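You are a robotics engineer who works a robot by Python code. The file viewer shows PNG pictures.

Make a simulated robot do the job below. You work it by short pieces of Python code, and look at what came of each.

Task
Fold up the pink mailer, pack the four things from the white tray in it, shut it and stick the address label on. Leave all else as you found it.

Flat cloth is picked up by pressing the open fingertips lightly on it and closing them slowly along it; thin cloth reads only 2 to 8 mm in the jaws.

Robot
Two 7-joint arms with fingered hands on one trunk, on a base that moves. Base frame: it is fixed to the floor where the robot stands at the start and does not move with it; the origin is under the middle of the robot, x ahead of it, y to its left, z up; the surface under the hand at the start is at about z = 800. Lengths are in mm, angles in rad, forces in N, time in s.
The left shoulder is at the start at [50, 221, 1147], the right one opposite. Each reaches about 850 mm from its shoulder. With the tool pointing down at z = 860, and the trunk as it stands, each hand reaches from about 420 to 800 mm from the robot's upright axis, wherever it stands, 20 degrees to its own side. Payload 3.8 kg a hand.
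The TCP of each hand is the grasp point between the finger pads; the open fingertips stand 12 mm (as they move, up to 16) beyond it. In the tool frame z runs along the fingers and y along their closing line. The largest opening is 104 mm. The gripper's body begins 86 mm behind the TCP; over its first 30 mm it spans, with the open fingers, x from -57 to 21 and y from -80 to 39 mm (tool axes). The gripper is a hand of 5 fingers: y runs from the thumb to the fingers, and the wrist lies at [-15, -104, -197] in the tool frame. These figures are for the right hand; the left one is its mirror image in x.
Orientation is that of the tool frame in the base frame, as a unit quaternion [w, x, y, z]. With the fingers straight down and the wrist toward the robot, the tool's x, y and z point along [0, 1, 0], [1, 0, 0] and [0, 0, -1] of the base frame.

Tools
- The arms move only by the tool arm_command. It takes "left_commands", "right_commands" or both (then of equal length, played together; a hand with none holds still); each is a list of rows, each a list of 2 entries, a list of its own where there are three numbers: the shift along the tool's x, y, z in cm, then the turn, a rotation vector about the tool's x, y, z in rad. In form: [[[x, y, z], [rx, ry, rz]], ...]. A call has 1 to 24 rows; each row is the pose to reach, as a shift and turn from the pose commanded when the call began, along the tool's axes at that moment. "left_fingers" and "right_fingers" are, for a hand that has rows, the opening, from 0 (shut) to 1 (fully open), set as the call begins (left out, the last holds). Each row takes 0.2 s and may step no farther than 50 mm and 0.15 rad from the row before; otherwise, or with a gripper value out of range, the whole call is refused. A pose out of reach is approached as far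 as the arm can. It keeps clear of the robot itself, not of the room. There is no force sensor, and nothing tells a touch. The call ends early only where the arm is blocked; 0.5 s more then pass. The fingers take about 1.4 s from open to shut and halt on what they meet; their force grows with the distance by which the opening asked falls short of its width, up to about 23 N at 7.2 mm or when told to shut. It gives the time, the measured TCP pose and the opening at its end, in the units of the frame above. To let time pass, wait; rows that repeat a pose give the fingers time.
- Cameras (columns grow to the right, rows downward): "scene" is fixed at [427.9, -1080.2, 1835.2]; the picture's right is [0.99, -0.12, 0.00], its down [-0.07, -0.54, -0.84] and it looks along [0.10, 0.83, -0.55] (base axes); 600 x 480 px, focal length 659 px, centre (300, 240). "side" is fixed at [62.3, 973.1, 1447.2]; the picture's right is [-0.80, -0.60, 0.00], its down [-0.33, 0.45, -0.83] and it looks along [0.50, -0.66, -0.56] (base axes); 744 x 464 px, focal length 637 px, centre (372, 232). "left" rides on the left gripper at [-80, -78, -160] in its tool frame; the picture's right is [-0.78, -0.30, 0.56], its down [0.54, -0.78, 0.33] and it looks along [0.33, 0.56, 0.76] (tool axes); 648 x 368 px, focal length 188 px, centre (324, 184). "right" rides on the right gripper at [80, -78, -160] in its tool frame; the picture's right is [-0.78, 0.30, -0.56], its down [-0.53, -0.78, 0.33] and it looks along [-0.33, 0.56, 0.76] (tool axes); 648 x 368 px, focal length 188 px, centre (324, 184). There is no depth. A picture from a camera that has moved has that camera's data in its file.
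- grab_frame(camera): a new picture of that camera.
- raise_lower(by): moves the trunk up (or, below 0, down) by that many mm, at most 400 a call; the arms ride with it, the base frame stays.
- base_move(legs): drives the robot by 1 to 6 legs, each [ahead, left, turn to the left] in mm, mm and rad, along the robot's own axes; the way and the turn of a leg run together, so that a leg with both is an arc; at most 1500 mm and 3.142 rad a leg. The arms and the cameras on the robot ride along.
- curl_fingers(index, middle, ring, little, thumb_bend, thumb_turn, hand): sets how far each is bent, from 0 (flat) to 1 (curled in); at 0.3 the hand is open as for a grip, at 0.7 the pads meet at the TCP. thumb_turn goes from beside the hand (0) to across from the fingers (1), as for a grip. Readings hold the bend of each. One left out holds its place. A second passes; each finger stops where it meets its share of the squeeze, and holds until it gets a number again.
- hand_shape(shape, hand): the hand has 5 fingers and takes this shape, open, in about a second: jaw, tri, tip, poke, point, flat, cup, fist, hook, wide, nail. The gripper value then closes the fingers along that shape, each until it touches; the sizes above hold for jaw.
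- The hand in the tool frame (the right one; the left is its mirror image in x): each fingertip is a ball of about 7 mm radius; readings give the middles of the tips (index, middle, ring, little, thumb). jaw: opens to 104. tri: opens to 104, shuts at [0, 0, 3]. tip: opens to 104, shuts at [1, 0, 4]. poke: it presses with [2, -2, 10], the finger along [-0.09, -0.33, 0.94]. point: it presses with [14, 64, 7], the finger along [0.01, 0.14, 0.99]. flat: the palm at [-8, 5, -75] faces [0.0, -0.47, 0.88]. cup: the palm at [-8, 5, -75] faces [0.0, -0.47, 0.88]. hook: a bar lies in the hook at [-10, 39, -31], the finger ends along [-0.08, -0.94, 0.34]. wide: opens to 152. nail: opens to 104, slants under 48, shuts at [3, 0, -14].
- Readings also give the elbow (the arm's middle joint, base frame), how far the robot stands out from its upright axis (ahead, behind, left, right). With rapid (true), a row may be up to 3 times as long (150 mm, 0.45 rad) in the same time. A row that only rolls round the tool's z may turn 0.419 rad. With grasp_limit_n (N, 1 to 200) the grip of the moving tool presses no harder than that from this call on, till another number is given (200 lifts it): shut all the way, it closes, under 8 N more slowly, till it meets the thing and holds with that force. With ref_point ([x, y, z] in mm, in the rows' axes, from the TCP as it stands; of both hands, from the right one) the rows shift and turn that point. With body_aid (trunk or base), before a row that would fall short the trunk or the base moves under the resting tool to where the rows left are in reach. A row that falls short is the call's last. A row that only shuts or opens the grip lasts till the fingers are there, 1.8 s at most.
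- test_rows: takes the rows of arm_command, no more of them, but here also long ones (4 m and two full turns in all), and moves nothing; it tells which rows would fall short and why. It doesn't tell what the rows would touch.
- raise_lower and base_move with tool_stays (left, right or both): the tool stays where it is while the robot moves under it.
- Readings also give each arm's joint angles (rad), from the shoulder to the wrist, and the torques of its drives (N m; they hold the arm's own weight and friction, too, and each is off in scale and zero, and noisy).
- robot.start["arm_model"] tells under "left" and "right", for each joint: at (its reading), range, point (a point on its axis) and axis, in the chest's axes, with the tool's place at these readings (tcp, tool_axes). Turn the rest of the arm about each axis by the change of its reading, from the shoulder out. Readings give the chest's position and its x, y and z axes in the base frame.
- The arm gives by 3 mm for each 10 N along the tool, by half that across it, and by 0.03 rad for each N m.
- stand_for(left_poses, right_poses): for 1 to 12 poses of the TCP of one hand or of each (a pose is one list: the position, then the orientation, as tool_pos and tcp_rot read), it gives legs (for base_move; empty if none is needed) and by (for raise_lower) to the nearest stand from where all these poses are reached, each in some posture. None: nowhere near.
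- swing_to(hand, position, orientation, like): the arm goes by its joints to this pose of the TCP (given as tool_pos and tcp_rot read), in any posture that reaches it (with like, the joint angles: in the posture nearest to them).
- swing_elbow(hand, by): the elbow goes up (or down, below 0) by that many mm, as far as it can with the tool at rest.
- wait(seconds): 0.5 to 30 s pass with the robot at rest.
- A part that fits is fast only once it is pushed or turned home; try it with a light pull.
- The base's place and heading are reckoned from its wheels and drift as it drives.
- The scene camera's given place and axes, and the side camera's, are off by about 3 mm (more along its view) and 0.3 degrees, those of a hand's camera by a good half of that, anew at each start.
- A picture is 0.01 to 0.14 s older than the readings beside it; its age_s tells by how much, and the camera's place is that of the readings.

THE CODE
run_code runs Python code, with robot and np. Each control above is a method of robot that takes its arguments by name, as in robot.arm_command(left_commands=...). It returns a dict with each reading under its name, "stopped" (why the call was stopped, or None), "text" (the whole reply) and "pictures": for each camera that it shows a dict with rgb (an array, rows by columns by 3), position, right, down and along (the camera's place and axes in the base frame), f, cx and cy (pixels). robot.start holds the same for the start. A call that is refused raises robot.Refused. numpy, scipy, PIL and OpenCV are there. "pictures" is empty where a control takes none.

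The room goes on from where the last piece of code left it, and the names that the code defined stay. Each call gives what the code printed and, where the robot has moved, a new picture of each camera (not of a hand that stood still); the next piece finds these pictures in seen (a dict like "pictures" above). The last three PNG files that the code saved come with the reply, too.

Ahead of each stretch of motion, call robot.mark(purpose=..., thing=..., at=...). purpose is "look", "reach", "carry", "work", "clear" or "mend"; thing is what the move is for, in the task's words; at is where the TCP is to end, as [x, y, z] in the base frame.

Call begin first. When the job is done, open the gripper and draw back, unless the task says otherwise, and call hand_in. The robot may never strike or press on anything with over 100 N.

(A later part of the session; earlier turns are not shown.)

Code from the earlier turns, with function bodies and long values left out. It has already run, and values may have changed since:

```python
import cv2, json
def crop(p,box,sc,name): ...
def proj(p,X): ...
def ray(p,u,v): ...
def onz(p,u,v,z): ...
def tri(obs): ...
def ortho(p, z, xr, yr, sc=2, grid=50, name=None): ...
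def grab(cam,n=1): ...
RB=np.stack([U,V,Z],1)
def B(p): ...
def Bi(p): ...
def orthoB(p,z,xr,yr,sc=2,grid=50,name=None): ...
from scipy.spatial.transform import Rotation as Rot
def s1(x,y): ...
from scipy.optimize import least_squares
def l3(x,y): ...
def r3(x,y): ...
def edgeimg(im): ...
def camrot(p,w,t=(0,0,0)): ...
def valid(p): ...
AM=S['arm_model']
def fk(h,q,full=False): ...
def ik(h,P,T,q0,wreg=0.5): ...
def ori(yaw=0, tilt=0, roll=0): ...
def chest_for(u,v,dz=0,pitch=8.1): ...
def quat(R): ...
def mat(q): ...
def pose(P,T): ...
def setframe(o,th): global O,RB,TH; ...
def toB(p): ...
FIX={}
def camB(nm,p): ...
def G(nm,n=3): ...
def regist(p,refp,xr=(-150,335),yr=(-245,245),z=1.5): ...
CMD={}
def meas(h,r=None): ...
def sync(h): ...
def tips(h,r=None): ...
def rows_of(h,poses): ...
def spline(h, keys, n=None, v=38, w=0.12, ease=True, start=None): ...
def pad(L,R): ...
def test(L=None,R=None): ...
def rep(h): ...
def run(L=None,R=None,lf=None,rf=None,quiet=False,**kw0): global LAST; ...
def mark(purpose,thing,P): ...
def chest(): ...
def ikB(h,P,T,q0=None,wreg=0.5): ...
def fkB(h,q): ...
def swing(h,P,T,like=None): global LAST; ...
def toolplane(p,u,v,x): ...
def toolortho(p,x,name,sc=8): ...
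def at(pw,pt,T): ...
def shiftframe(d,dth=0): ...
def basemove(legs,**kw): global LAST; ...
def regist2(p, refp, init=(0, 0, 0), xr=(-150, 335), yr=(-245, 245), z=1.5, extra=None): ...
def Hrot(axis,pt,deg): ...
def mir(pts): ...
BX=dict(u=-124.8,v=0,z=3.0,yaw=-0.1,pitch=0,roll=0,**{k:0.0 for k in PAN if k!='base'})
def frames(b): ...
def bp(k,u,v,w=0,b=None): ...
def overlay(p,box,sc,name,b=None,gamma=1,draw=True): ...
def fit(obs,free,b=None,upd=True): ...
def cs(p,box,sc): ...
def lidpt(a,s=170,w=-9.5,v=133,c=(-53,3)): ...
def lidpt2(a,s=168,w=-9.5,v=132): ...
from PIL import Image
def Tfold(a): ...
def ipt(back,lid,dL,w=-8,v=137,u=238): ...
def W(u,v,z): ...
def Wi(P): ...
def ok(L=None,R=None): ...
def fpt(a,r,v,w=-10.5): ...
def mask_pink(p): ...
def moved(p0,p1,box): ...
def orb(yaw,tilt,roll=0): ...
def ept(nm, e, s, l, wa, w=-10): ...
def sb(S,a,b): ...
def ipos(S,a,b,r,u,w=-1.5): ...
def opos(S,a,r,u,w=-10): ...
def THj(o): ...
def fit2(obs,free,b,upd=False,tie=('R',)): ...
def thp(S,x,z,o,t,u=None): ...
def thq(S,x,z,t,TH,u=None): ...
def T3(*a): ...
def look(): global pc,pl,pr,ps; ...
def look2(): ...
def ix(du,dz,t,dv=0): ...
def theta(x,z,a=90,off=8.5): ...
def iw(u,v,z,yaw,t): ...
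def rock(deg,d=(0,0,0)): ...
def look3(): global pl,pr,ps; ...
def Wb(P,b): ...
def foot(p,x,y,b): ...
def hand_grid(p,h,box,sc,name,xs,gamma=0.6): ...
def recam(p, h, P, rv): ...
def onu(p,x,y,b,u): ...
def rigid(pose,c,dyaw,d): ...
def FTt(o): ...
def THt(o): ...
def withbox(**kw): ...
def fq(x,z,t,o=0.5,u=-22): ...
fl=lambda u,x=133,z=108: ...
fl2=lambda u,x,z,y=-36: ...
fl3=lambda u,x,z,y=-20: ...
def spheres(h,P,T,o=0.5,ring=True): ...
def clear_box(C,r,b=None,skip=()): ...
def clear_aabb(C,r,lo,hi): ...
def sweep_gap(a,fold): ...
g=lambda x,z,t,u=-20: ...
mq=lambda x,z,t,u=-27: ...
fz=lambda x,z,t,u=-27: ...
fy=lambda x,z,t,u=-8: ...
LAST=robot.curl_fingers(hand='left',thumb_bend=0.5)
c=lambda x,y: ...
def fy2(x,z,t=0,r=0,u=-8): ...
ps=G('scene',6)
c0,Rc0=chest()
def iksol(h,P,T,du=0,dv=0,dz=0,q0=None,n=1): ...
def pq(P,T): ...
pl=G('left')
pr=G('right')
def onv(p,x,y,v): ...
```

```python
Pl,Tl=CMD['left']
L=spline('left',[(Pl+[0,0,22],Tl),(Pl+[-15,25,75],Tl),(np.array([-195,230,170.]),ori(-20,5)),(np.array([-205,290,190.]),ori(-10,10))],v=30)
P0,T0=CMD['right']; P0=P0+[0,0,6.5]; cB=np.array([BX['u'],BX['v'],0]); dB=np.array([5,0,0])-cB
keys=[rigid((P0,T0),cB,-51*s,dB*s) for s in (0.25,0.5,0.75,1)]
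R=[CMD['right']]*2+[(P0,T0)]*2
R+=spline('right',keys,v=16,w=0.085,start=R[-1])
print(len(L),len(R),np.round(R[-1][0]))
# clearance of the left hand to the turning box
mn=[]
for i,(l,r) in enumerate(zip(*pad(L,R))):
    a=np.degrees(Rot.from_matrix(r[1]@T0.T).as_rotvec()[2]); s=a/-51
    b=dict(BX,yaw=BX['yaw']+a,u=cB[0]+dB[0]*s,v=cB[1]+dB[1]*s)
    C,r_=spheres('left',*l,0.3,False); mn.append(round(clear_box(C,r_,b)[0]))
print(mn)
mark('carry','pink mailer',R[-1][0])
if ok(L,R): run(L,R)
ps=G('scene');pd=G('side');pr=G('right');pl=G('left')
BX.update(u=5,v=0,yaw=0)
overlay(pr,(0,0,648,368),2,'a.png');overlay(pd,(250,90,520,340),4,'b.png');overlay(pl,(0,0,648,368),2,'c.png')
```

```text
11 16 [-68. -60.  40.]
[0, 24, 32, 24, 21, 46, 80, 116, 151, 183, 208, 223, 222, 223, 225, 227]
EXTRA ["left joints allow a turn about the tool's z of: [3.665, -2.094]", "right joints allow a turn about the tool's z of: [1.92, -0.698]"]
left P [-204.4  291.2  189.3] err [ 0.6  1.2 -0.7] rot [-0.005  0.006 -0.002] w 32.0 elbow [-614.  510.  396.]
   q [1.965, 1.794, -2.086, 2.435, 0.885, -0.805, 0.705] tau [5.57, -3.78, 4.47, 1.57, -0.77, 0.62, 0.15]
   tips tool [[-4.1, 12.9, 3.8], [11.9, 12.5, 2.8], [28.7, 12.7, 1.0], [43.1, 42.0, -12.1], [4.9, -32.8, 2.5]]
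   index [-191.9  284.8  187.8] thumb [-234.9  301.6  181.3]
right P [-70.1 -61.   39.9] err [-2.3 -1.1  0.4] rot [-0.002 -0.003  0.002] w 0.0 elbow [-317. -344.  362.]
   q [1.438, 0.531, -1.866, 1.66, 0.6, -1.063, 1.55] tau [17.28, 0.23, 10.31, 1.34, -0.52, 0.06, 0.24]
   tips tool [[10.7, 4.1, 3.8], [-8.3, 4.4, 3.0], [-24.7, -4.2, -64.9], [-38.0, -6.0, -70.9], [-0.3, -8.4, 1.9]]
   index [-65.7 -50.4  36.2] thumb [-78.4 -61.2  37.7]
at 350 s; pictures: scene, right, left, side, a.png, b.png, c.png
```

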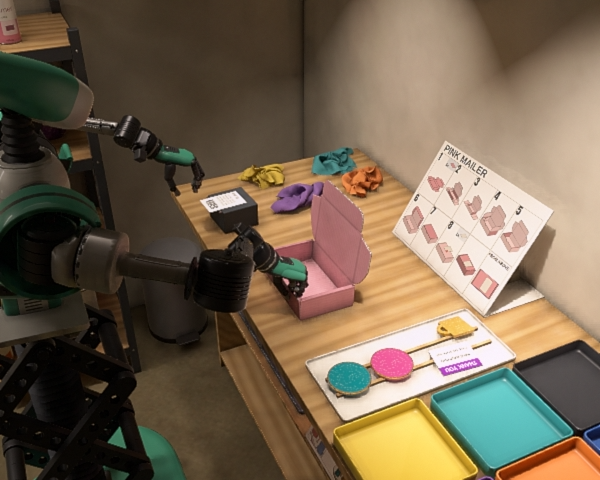

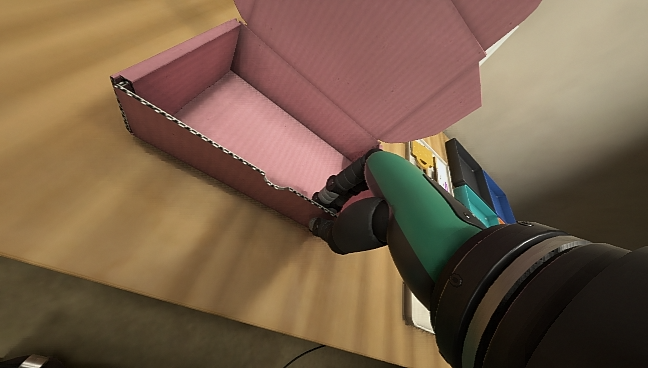

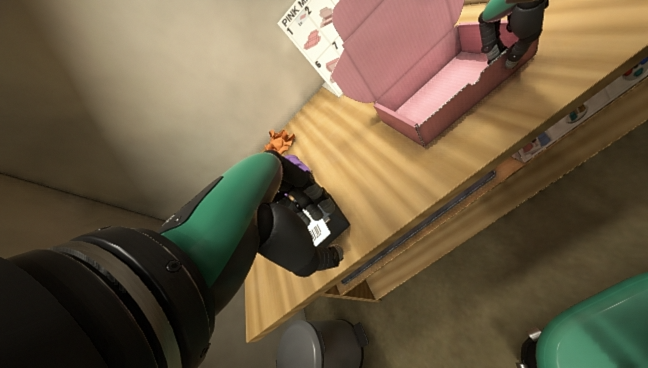

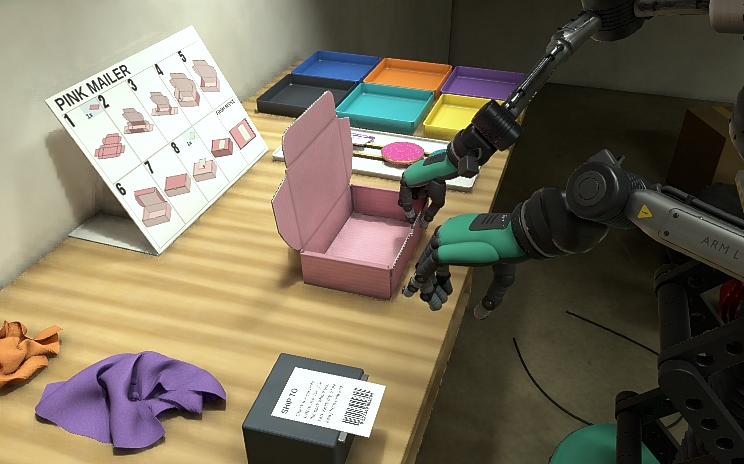

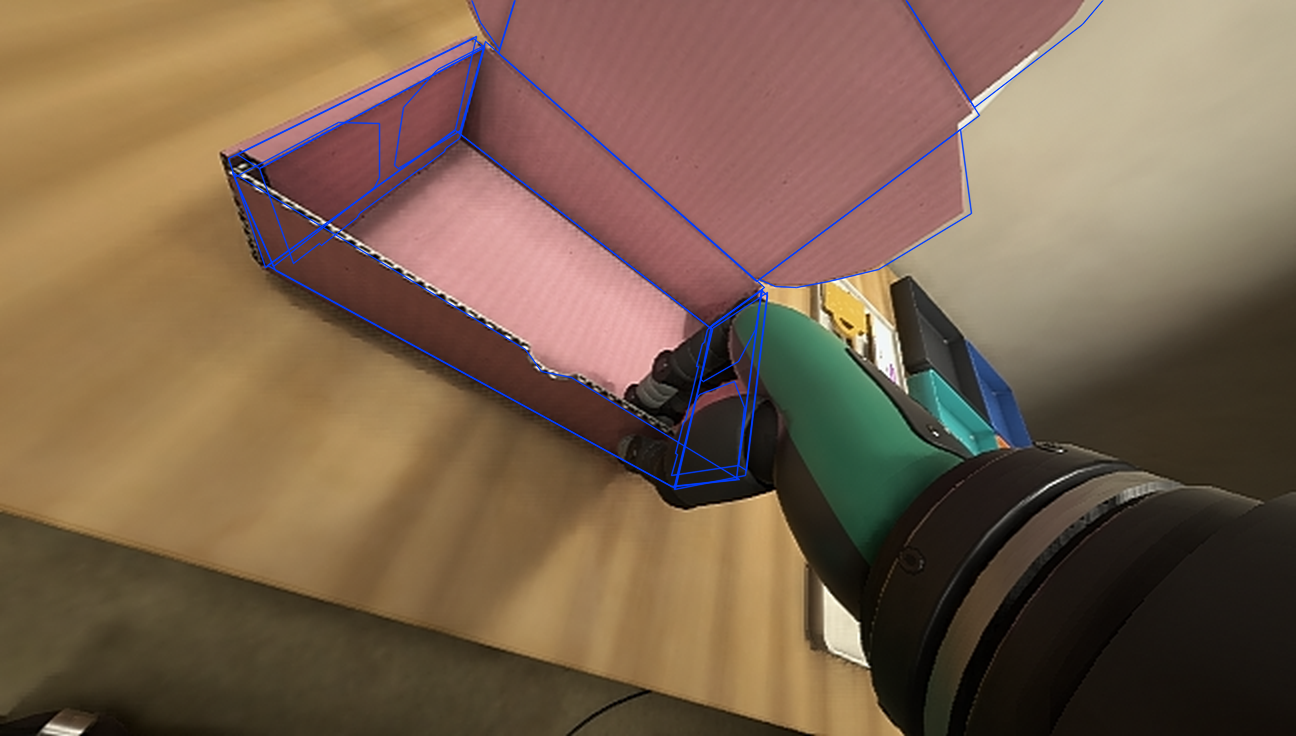

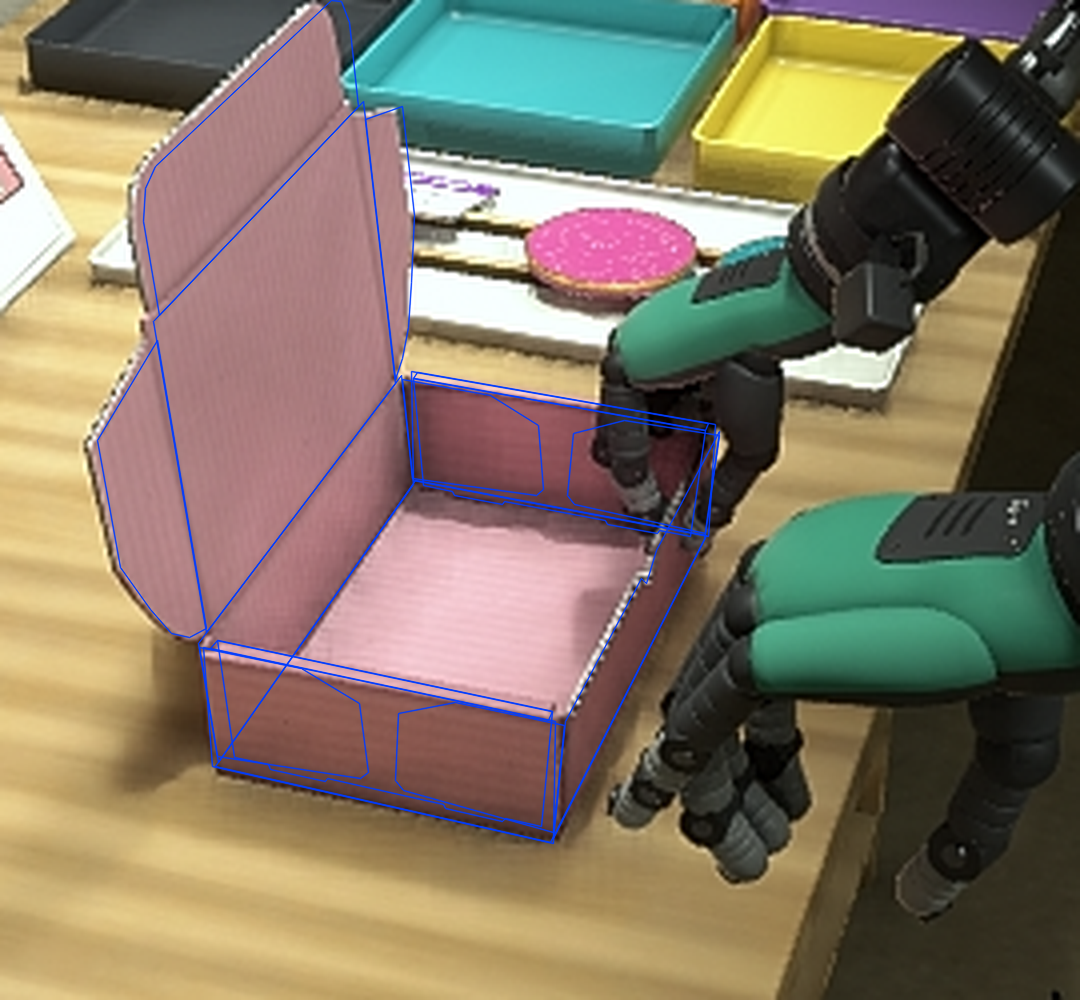

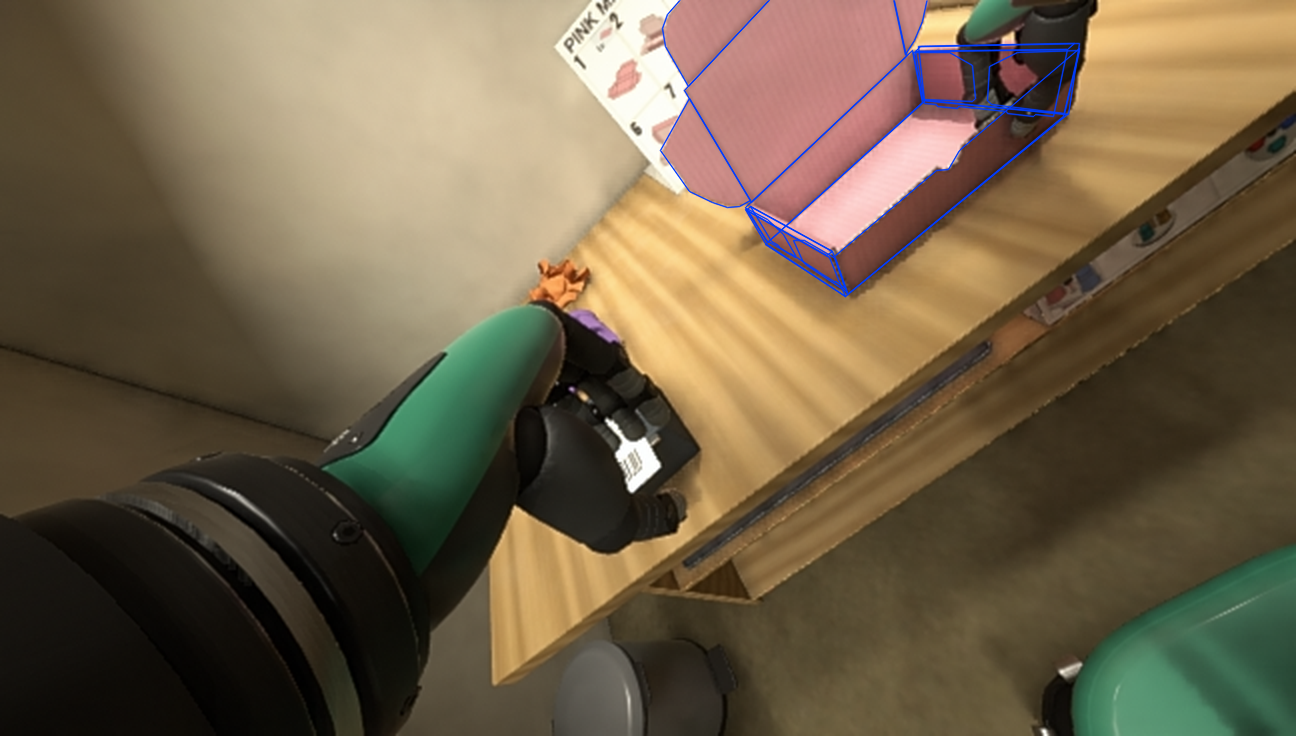

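```python
ps=G('scene',8);pd=G('side',8)
def contour_pts(p,box,kind,sc=4):
    im=np.array(Image.fromarray(np.asarray(p['rgb']).astype(np.uint8)).crop(box).resize(((box[2]-box[0])*sc,(box[3]-box[1])*sc),Image.BICUBIC)).astype(float)
    r,g,b=im[...,0],im[...,1],im[...,2]
    m={'pink':(b-g>22)&(r-g>70),'teal':((g+b)/2-r>45)&(b>0.8*g)}[kind].astype(np.uint8)
    m=cv2.morphologyEx(m,cv2.MORPH_CLOSE,np.ones((9,9),np.uint8))
    cn=max(cv2.findContours(m,cv2.RETR_EXTERNAL,cv2.CHAIN_APPROX_NONE)[0],key=cv2.contourArea)[:,0,:]
    return (cn+0.5)/sc+np.array(box[:2])
def circ(p,pts,z):
    X=np.array([onz(p,x,y,z)[:2] for x,y in pts[::3]])
    r=least_squares(lambda a:np.linalg.norm(X-a[:2],axis=1)-a[2],[*X.mean(0),45],loss='soft_l1',f_scale=0.7)
    return np.round(r.x,1),round(np.std(r.fun),2)
a=contour_pts(ps,(362,340,422,390),'pink');b_=contour_pts(pd,(372,135,432,172),'pink');t_=contour_pts(ps,(320,355,378,402),'teal')
for z in (14,17,20): print(z,circ(ps,a,z),circ(pd,b_,z),circ(ps,t_,z))
overlay(ps,(318,335,428,405),11,'a.png',draw=False);overlay(pd,(340,125,490,195),8,'b.png',draw=False)
print(FIX.keys())
```

```text
14 (array([  55.2, -338.7,   44.2]), np.float64(0.58)) (array([  55. , -363.8,   43.8]), np.float64(0.77)) (array([ -51.5, -338.8,   43.2]), np.float64(0.47))
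17 (array([  53.3, -341.3,   44.1]), np.float64(0.58)) (array([  53.4, -358.2,   43.6]), np.float64(0.77)) (array([ -53. , -341.4,   43. ]), np.float64(0.47))
20 (array([  51.5, -343.9,   44. ]), np.float64(0.57)) (array([  51.7, -352.5,   43.4]), np.float64(0.77)) (array([ -54.5, -344. ,   42.9]), np.float64(0.47))
dict_keys(['side', 'scene'])
at 350 s; pictures: a.png, b.png
```

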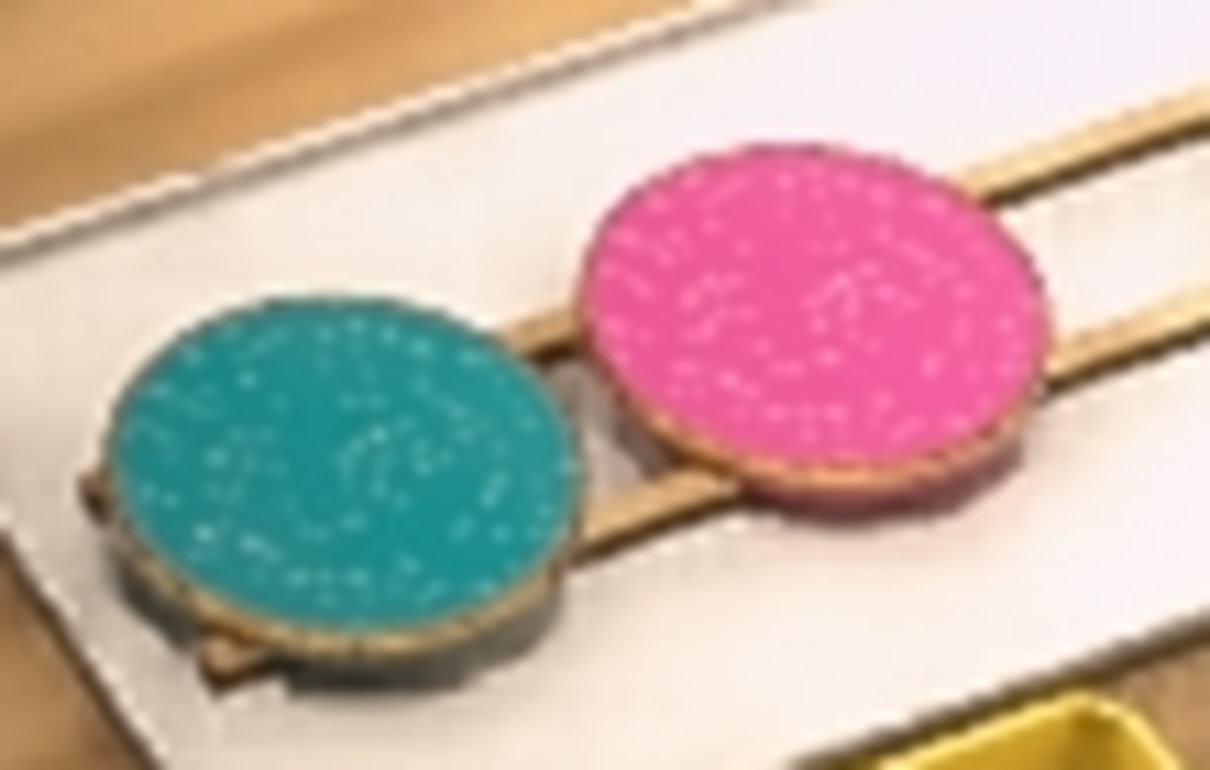

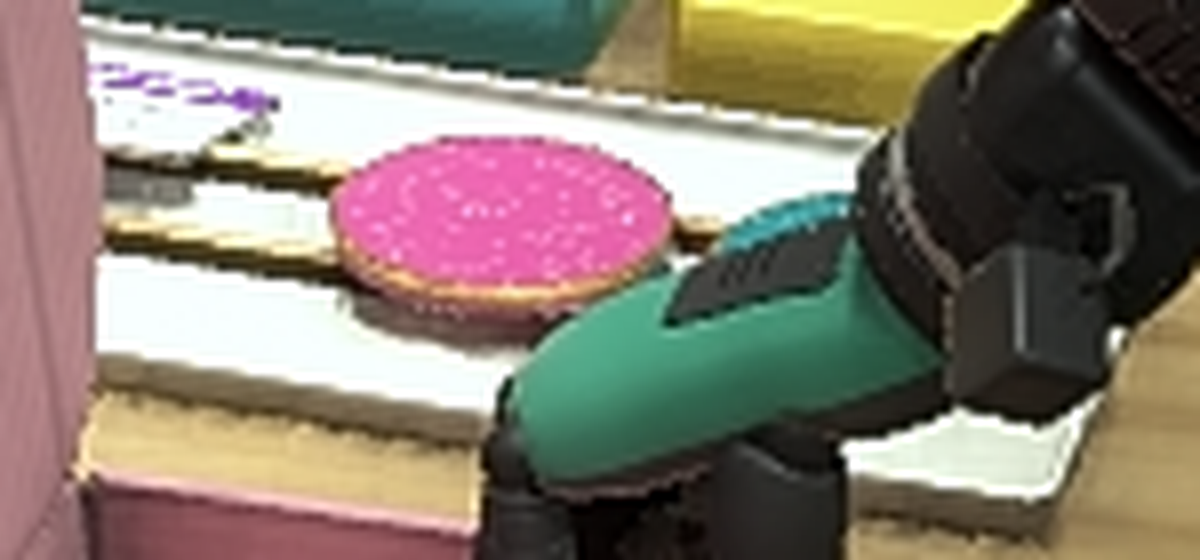

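```python
P0,T0=CMD['right']; Tc=ori(-58,0)
R=[CMD['right']]+spline('right',[(P0+[0,0,42],T0),(np.array([-68,-150,110.]),ori(-18,0)),(np.array([-57,-310,100.]),ori(-52,0)),(np.array([-56,-346.5,62.]),Tc)],v=36)
mark('reach','teal coaster',(-56,-346.5,21))
if ok(None,R): run(None,R,rf=1.0)
pr=G('right',6);ps=G('scene')
overlay(pr,(150,60,500,368),3.5,'a.png',draw=False)
```

```text
EXTRA ["right joints allow a turn about the tool's z of: [1.396, -1.222]"]
right P [ -59.3 -347.3   63.1] err [-3.3 -0.8  1.1] rot [0.002 0.002 0.003] w 97.5 elbow [-382. -437.  382.]
   q [1.468, 0.915, -1.808, 1.564, 0.805, -1.349, 1.895] tau [17.1, 1.85, 9.63, 0.67, -0.61, -0.14, 0.22]
   tips tool [[9.1, 58.6, 2.9], [-8.6, 59.0, 3.6], [-24.5, -7.3, -55.3], [-36.7, -7.8, -62.2], [0.3, -59.2, 1.1]]
   index [ -20.4 -392.    60. ] thumb [ -90.6 -297.    62.2]
at 360 s; pictures: scene, right, side, a.png
```

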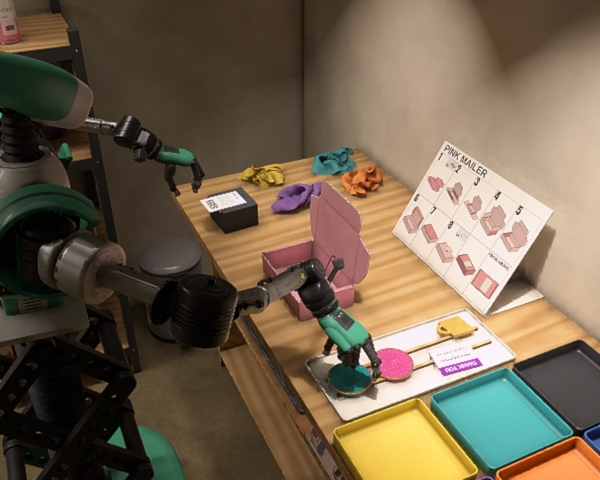

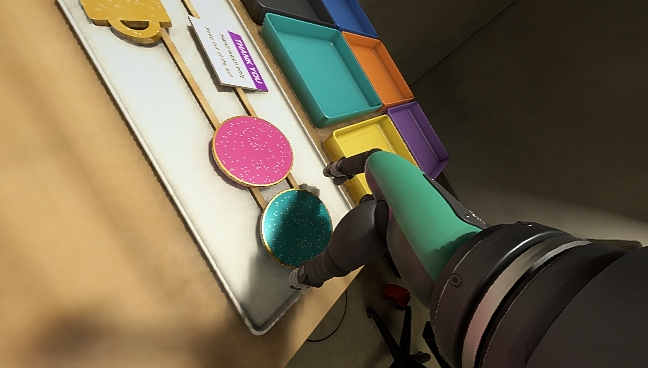

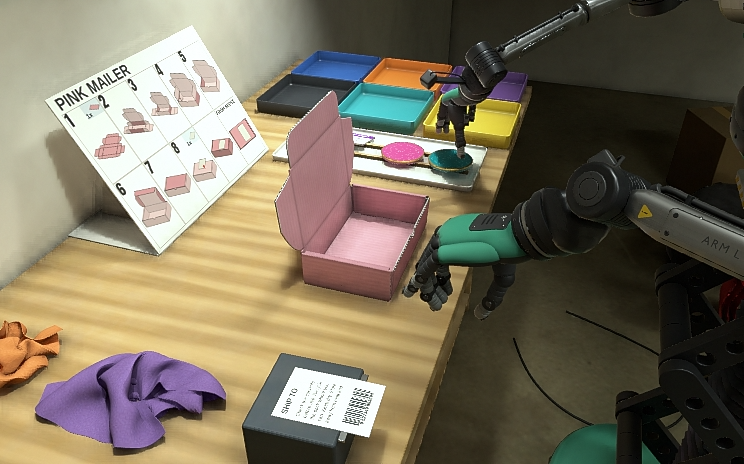

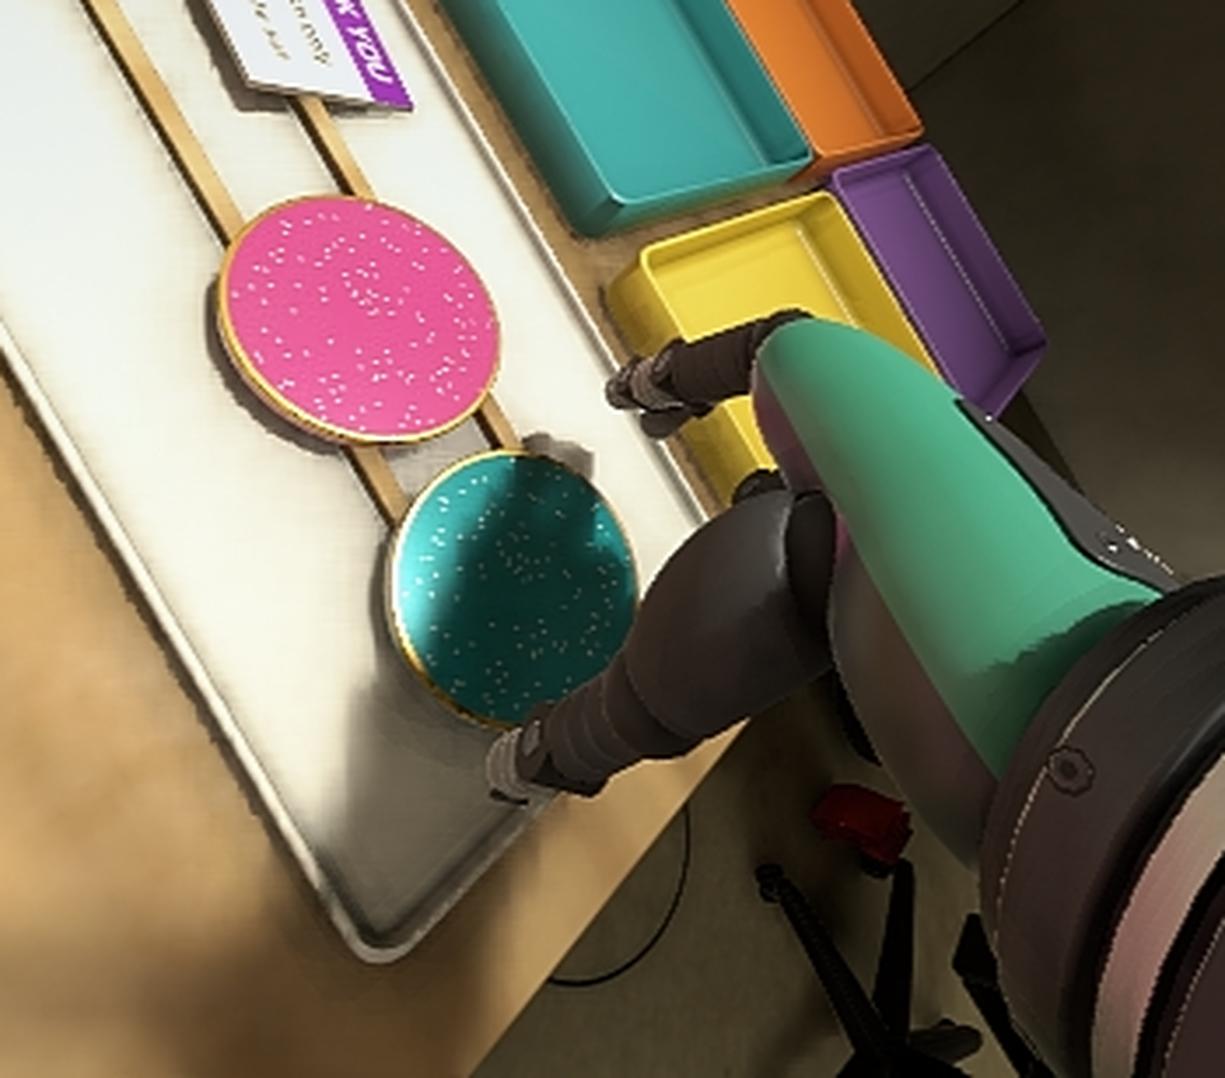

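```python
PR1=pr
a2=contour_pts(pr,(205,110,300,192),'pink')
c=lambda x,y:(150+x/3.5,60+y/3.5)
tp=np.array([c(*q) for q in [(395,590),(402,540),(430,490),(470,461),(510,455),(560,467),(600,500),(625,545),(635,590),(410,640),(440,685),(480,712)]])
def circ2(p,pts,z):
    X=np.array([onz(p,x,y,z)[:2] for x,y in pts])
    r=least_squares(lambda a:np.linalg.norm(X-a[:2],axis=1)-a[2],[*X.mean(0),45]); return np.round(r.x,1),round(np.std(r.fun),2)
for z in (17,20,23,26): print(z,'pink',circ(pr,a2,z),circ(ps0 if 0 else ps,a,z),'teal',circ2(pr,tp,z),circ(ps,t_,z))
overlay(pr,(200,105,345,275),7,'a.png',draw=False)
overlay(pr,(60,0,290,110),5.5,'b.png',draw=False)
```

```text
17 pink (array([  49.5, -350.6,   44.9]), np.float64(0.2)) (array([  53.3, -341.3,   44.1]), np.float64(0.58)) teal (array([ -58. , -350.1,   45.6]), np.float64(0.36)) (array([ -53. , -341.4,   43. ]), np.float64(0.47))
20 pink (array([  48.3, -349. ,   44.2]), np.float64(0.2)) (array([  51.5, -343.9,   44. ]), np.float64(0.57)) teal (array([ -57.6, -348.5,   44.9]), np.float64(0.35)) (array([ -54.5, -344. ,   42.9]), np.float64(0.47))
23 pink (array([  47.1, -347.4,   43.6]), np.float64(0.2)) (array([  49.7, -346.5,   43.9]), np.float64(0.57)) teal (array([ -57.2, -346.9,   44.3]), np.float64(0.35)) (array([ -56. , -346.6,   42.8]), np.float64(0.47))
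26 pink (array([  45.9, -345.7,   42.9]), np.float64(0.19)) (array([  47.9, -349.1,   43.7]), np.float64(0.57)) teal (array([ -56.8, -345.3,   43.6]), np.float64(0.34)) (array([ -57.5, -349.2,   42.7]), np.float64(0.47))
at 360 s; pictures: a.png, b.png
```

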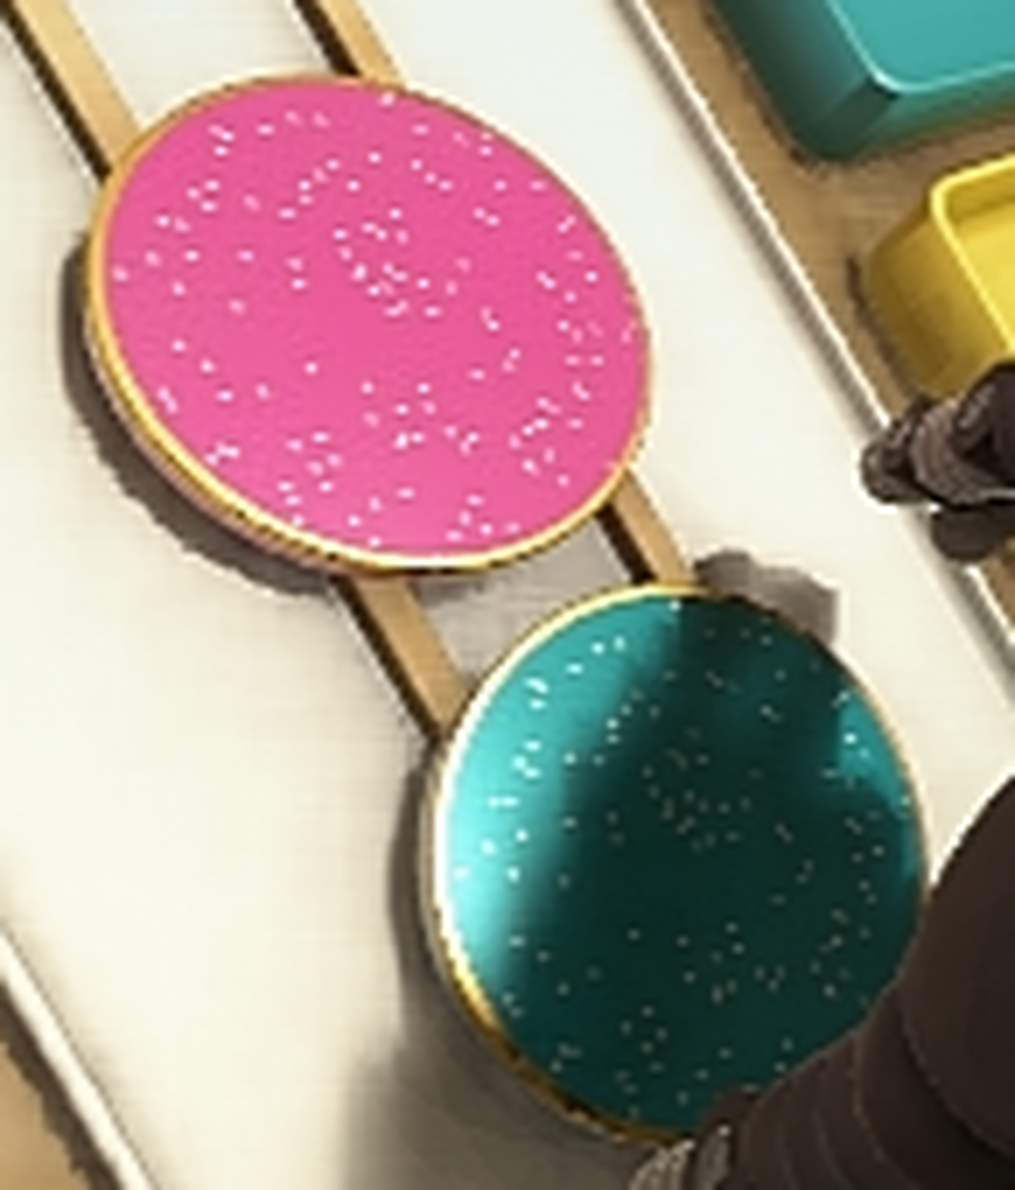

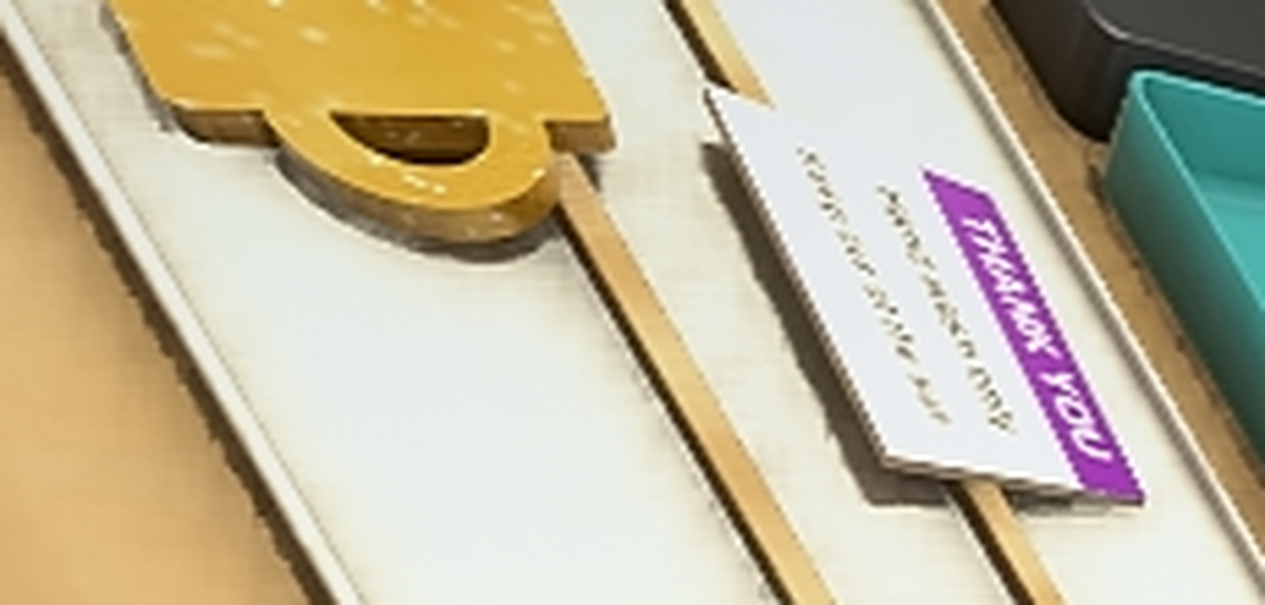

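```python
R=spline('right',[(np.array([-54.8,-346.3,42.]),Tc),(np.array([-54.8,-346.3,20.]),Tc)],v=16)
run(None,R)
e=meas('right')[0]-np.array([-57,-347,21]); print(e)
if np.abs(e).max()<3:
    run(None,[CMD['right']]*3,rf=0.75)
pr=G('right',4)
overlay(pr,(220,110,420,330),5,'a.png',draw=False,gamma=0.7)
```

```text
EXTRA ["right joints allow a turn about the tool's z of: [1.222, -1.222]"]
right P [ -56.1 -348.3   21.6] err [-1.3 -2.   1.6] rot [0. 0. 0.] w 97.5 elbow [-376. -424.  364.]
   q [1.388, 0.86, -1.815, 1.475, 0.763, -1.279, 1.929] tau [16.26, 1.56, 9.14, 0.27, -0.54, -0.02, 0.22]
   tips tool [[9.1, 58.6, 2.9], [-8.6, 59.0, 3.6], [-24.5, -7.3, -55.3], [-36.7, -7.8, -62.2], [0.3, -59.2, 1.1]]
   index [ -17.4 -393.1   18.7] thumb [ -87.3 -297.9   20.5]
[ 0.86087833 -1.28836996  0.6       ]
EXTRA ["right joints allow a turn about the tool's z of: [1.222, -1.222]"]
right P [ -56.  -348.2   21.2] err [-1.2 -1.9  1.2] rot [0.002 0.    0.   ] w 89.6 elbow [-376. -424.  364.]
   q [1.388, 0.86, -1.815, 1.473, 0.763, -1.279, 1.929] tau [16.81, 1.98, 9.38, 0.18, -0.41, -0.11, 0.12]
   tips tool [[9.0, 52.3, 4.0], [-8.4, 53.4, 3.8], [-25.0, -7.4, -63.3], [-35.4, -7.1, -68.4], [0.2, -48.6, 3.1]]
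   index [ -20.7 -387.8   17.1] thumb [ -81.6 -306.9   18.2]
at 365 s; pictures: scene, right, side, a.png
```

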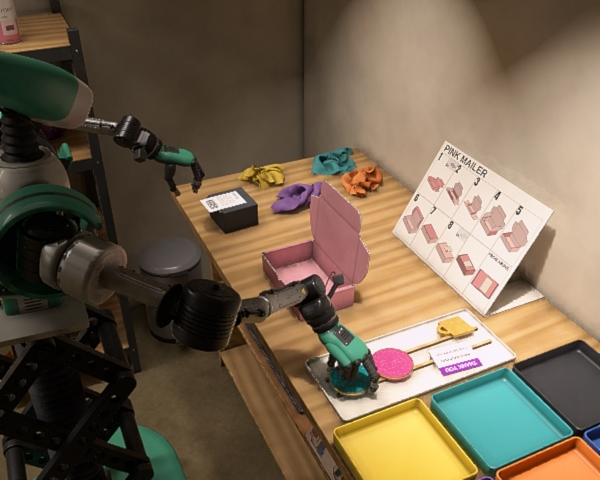

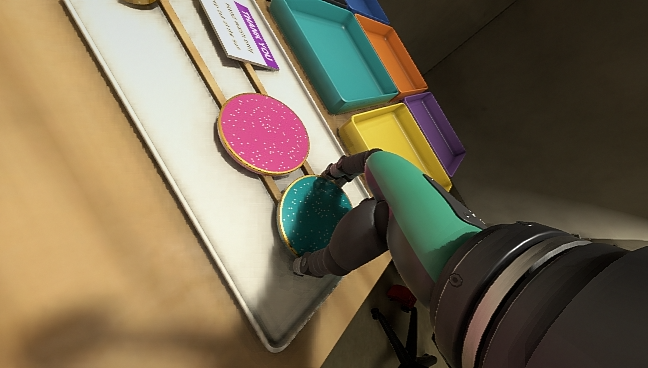

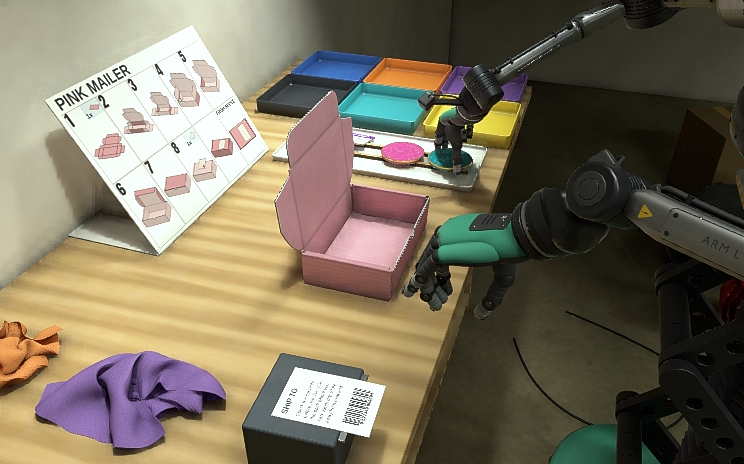

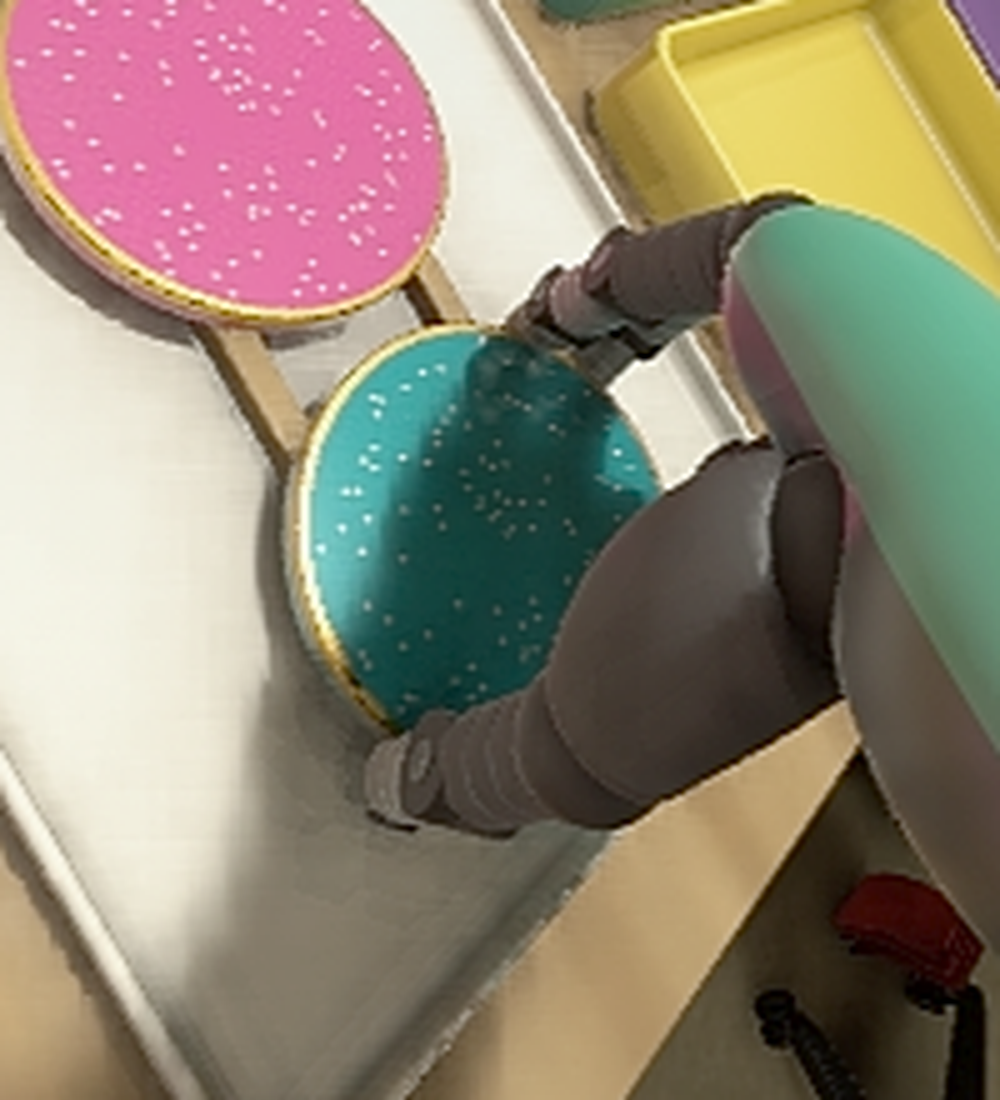

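```python
P0,_=CMD['right']
R=spline('right',[(P0+[0,2,40],Tc),(np.array([-45,-280,95.]),Tc),(np.array([-15,-120,100.]),Tc),(np.array([2,-25,96.]),Tc),(np.array([4,0,70.]),Tc)],v=36)
print([round(clear_box(*spheres('right',*r,0.87))[0]) for r in R])
mark('carry','teal coaster',(4,0,14))
if ok(None,R): run(None,R)
pr=G('right',4);pd=G('side')
overlay(pr,(0,0,648,368),2,'a.png',gamma=0.8);overlay(pd,(250,90,520,340),4,'b.png')
```

```text
[124, 127, 118, 106, 75, 45, 26, 31, 31, 23, 34, 34, 32]
EXTRA ["right joints allow a turn about the tool's z of: [0.0, -2.443]"]
right P [ 1.7  1.4 71.5] err [-2.3  1.4  1.5] rot [-0.     0.002  0.   ] w 88.6 elbow [-312. -125.  348.]
   q [1.388, -0.241, -1.698, 0.524, 0.878, -1.511, 1.899] tau [20.45, -0.88, 3.74, 0.54, -0.68, -0.05, 0.28]
   tips tool [[7.5, 51.9, 3.9], [-8.4, 53.4, 3.8], [-25.4, -3.9, -65.6], [-36.9, -5.8, -71.2], [0.2, -48.6, 3.1]]
   index [ 35.6 -38.6  67.5] thumb [-23.9  42.7  68.4]
at 368 s; pictures: scene, right, side, a.png, b.png
```

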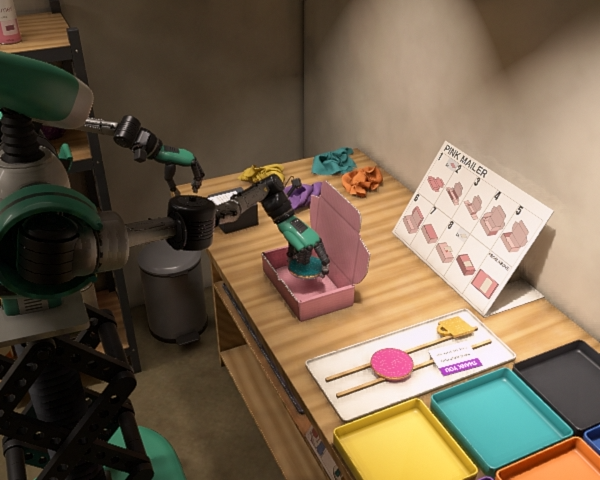

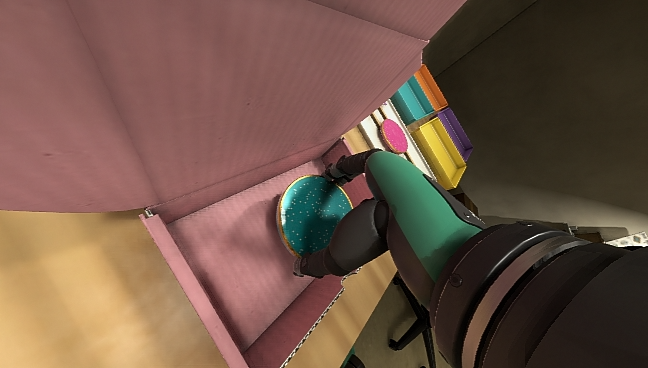

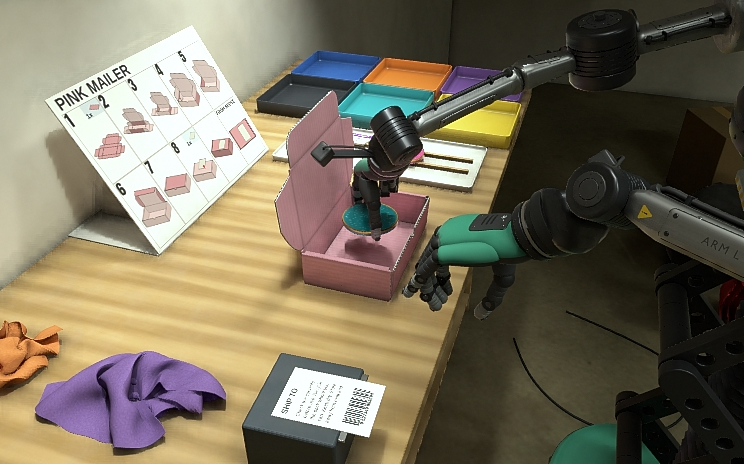

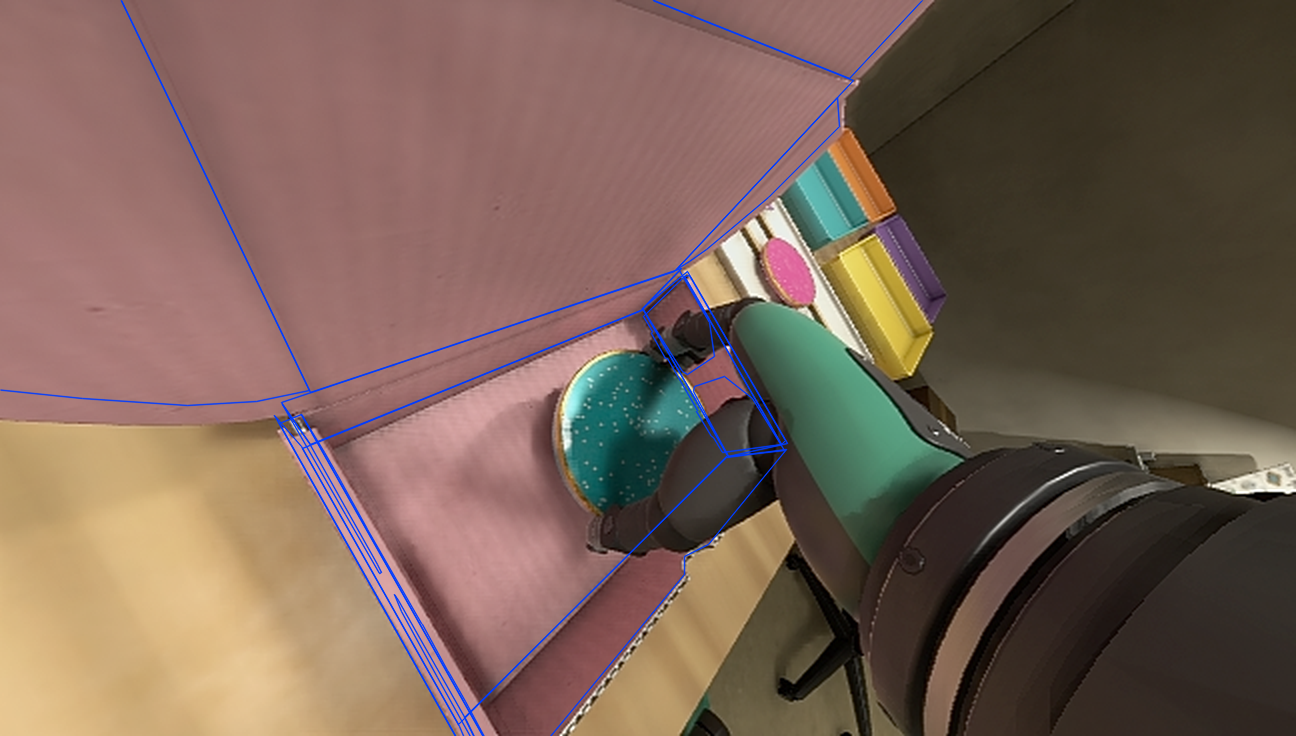

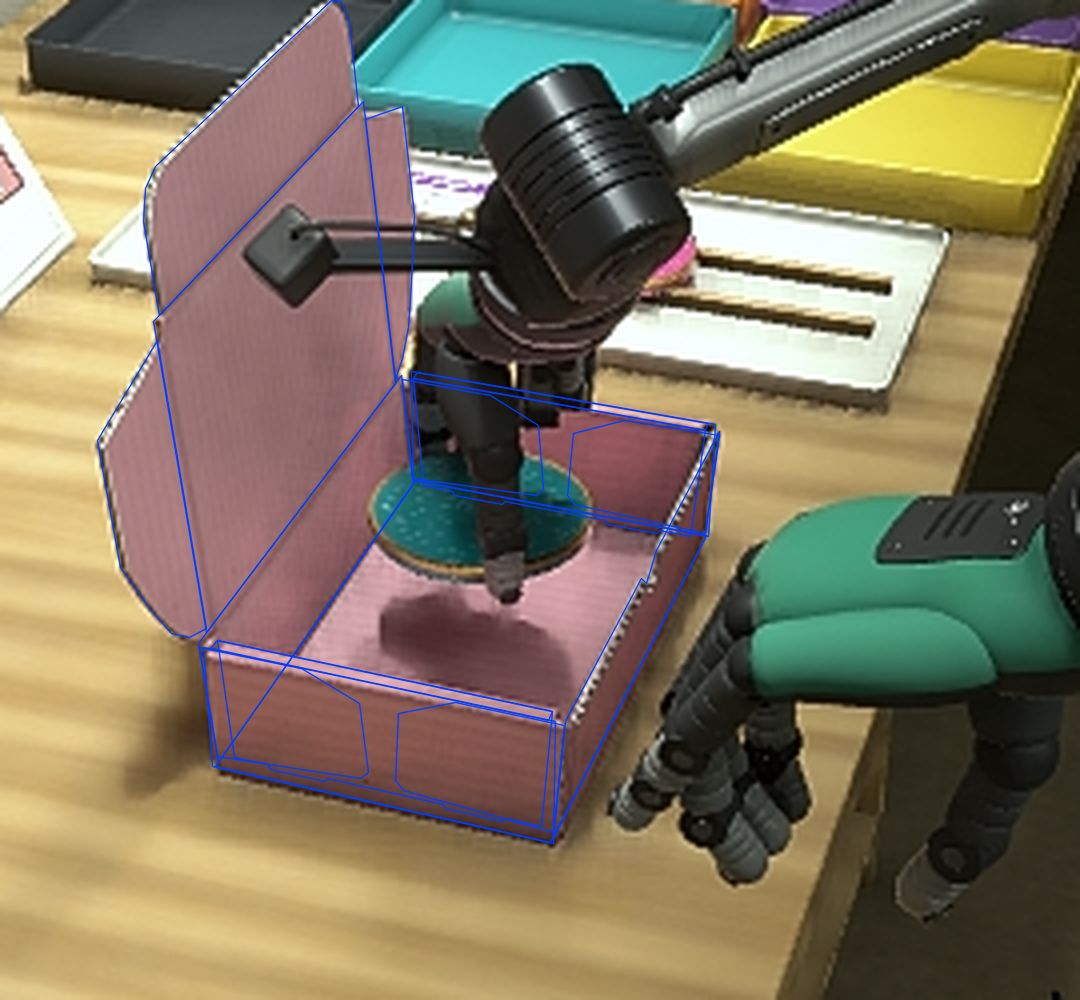

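```python
BX.update(u=2,v=0,yaw=0.6,back=86.5)
Tp=ori(-47,0)
R=spline('right',[(np.array([5,-1,40.]),ori(-51,0)),(np.array([5,-1,13.]),Tp)],v=15)
print([round(clear_box(*spheres('right',*r,1.0),skip=('base',))[0]) for r in R])
if ok(None,R):
    run(None,R)
    print([np.round(t,1) for t in tips('right')])
```

```text
[23, 20, 17, 15, 13, 12]
EXTRA ["right joints allow a turn about the tool's z of: [0.0, -1.396]"]
right P [ 3.  -1.5 15.2] err [-2.  -0.5  2.2] rot [-0.005 -0.003 -0.001] w 88.6 elbow [-316. -137.  317.]
   q [1.271, -0.199, -1.665, 0.55, 0.723, -1.351, 1.803] tau [19.73, -2.37, 3.95, 0.83, -0.6, 0.04, 0.28]
   tips tool [[7.5, 51.9, 3.9], [-8.4, 53.4, 3.8], [-25.4, -3.9, -65.6], [-36.9, -5.8, -71.2], [0.2, -48.6, 3.1]]
   index [ 43.9 -34.4  11.6] thumb [-30.   34.2  11.8]
[array([ 43.9, -34.4,  11.6]), array([ 33.2, -46.3,  11.7]), array([-18.5, -15.6,  80.8]), array([-28.2, -22. ,  86.4]), array([-30. ,  34.2,  11.8])]
at 369 s; pictures: scene, right, side
```

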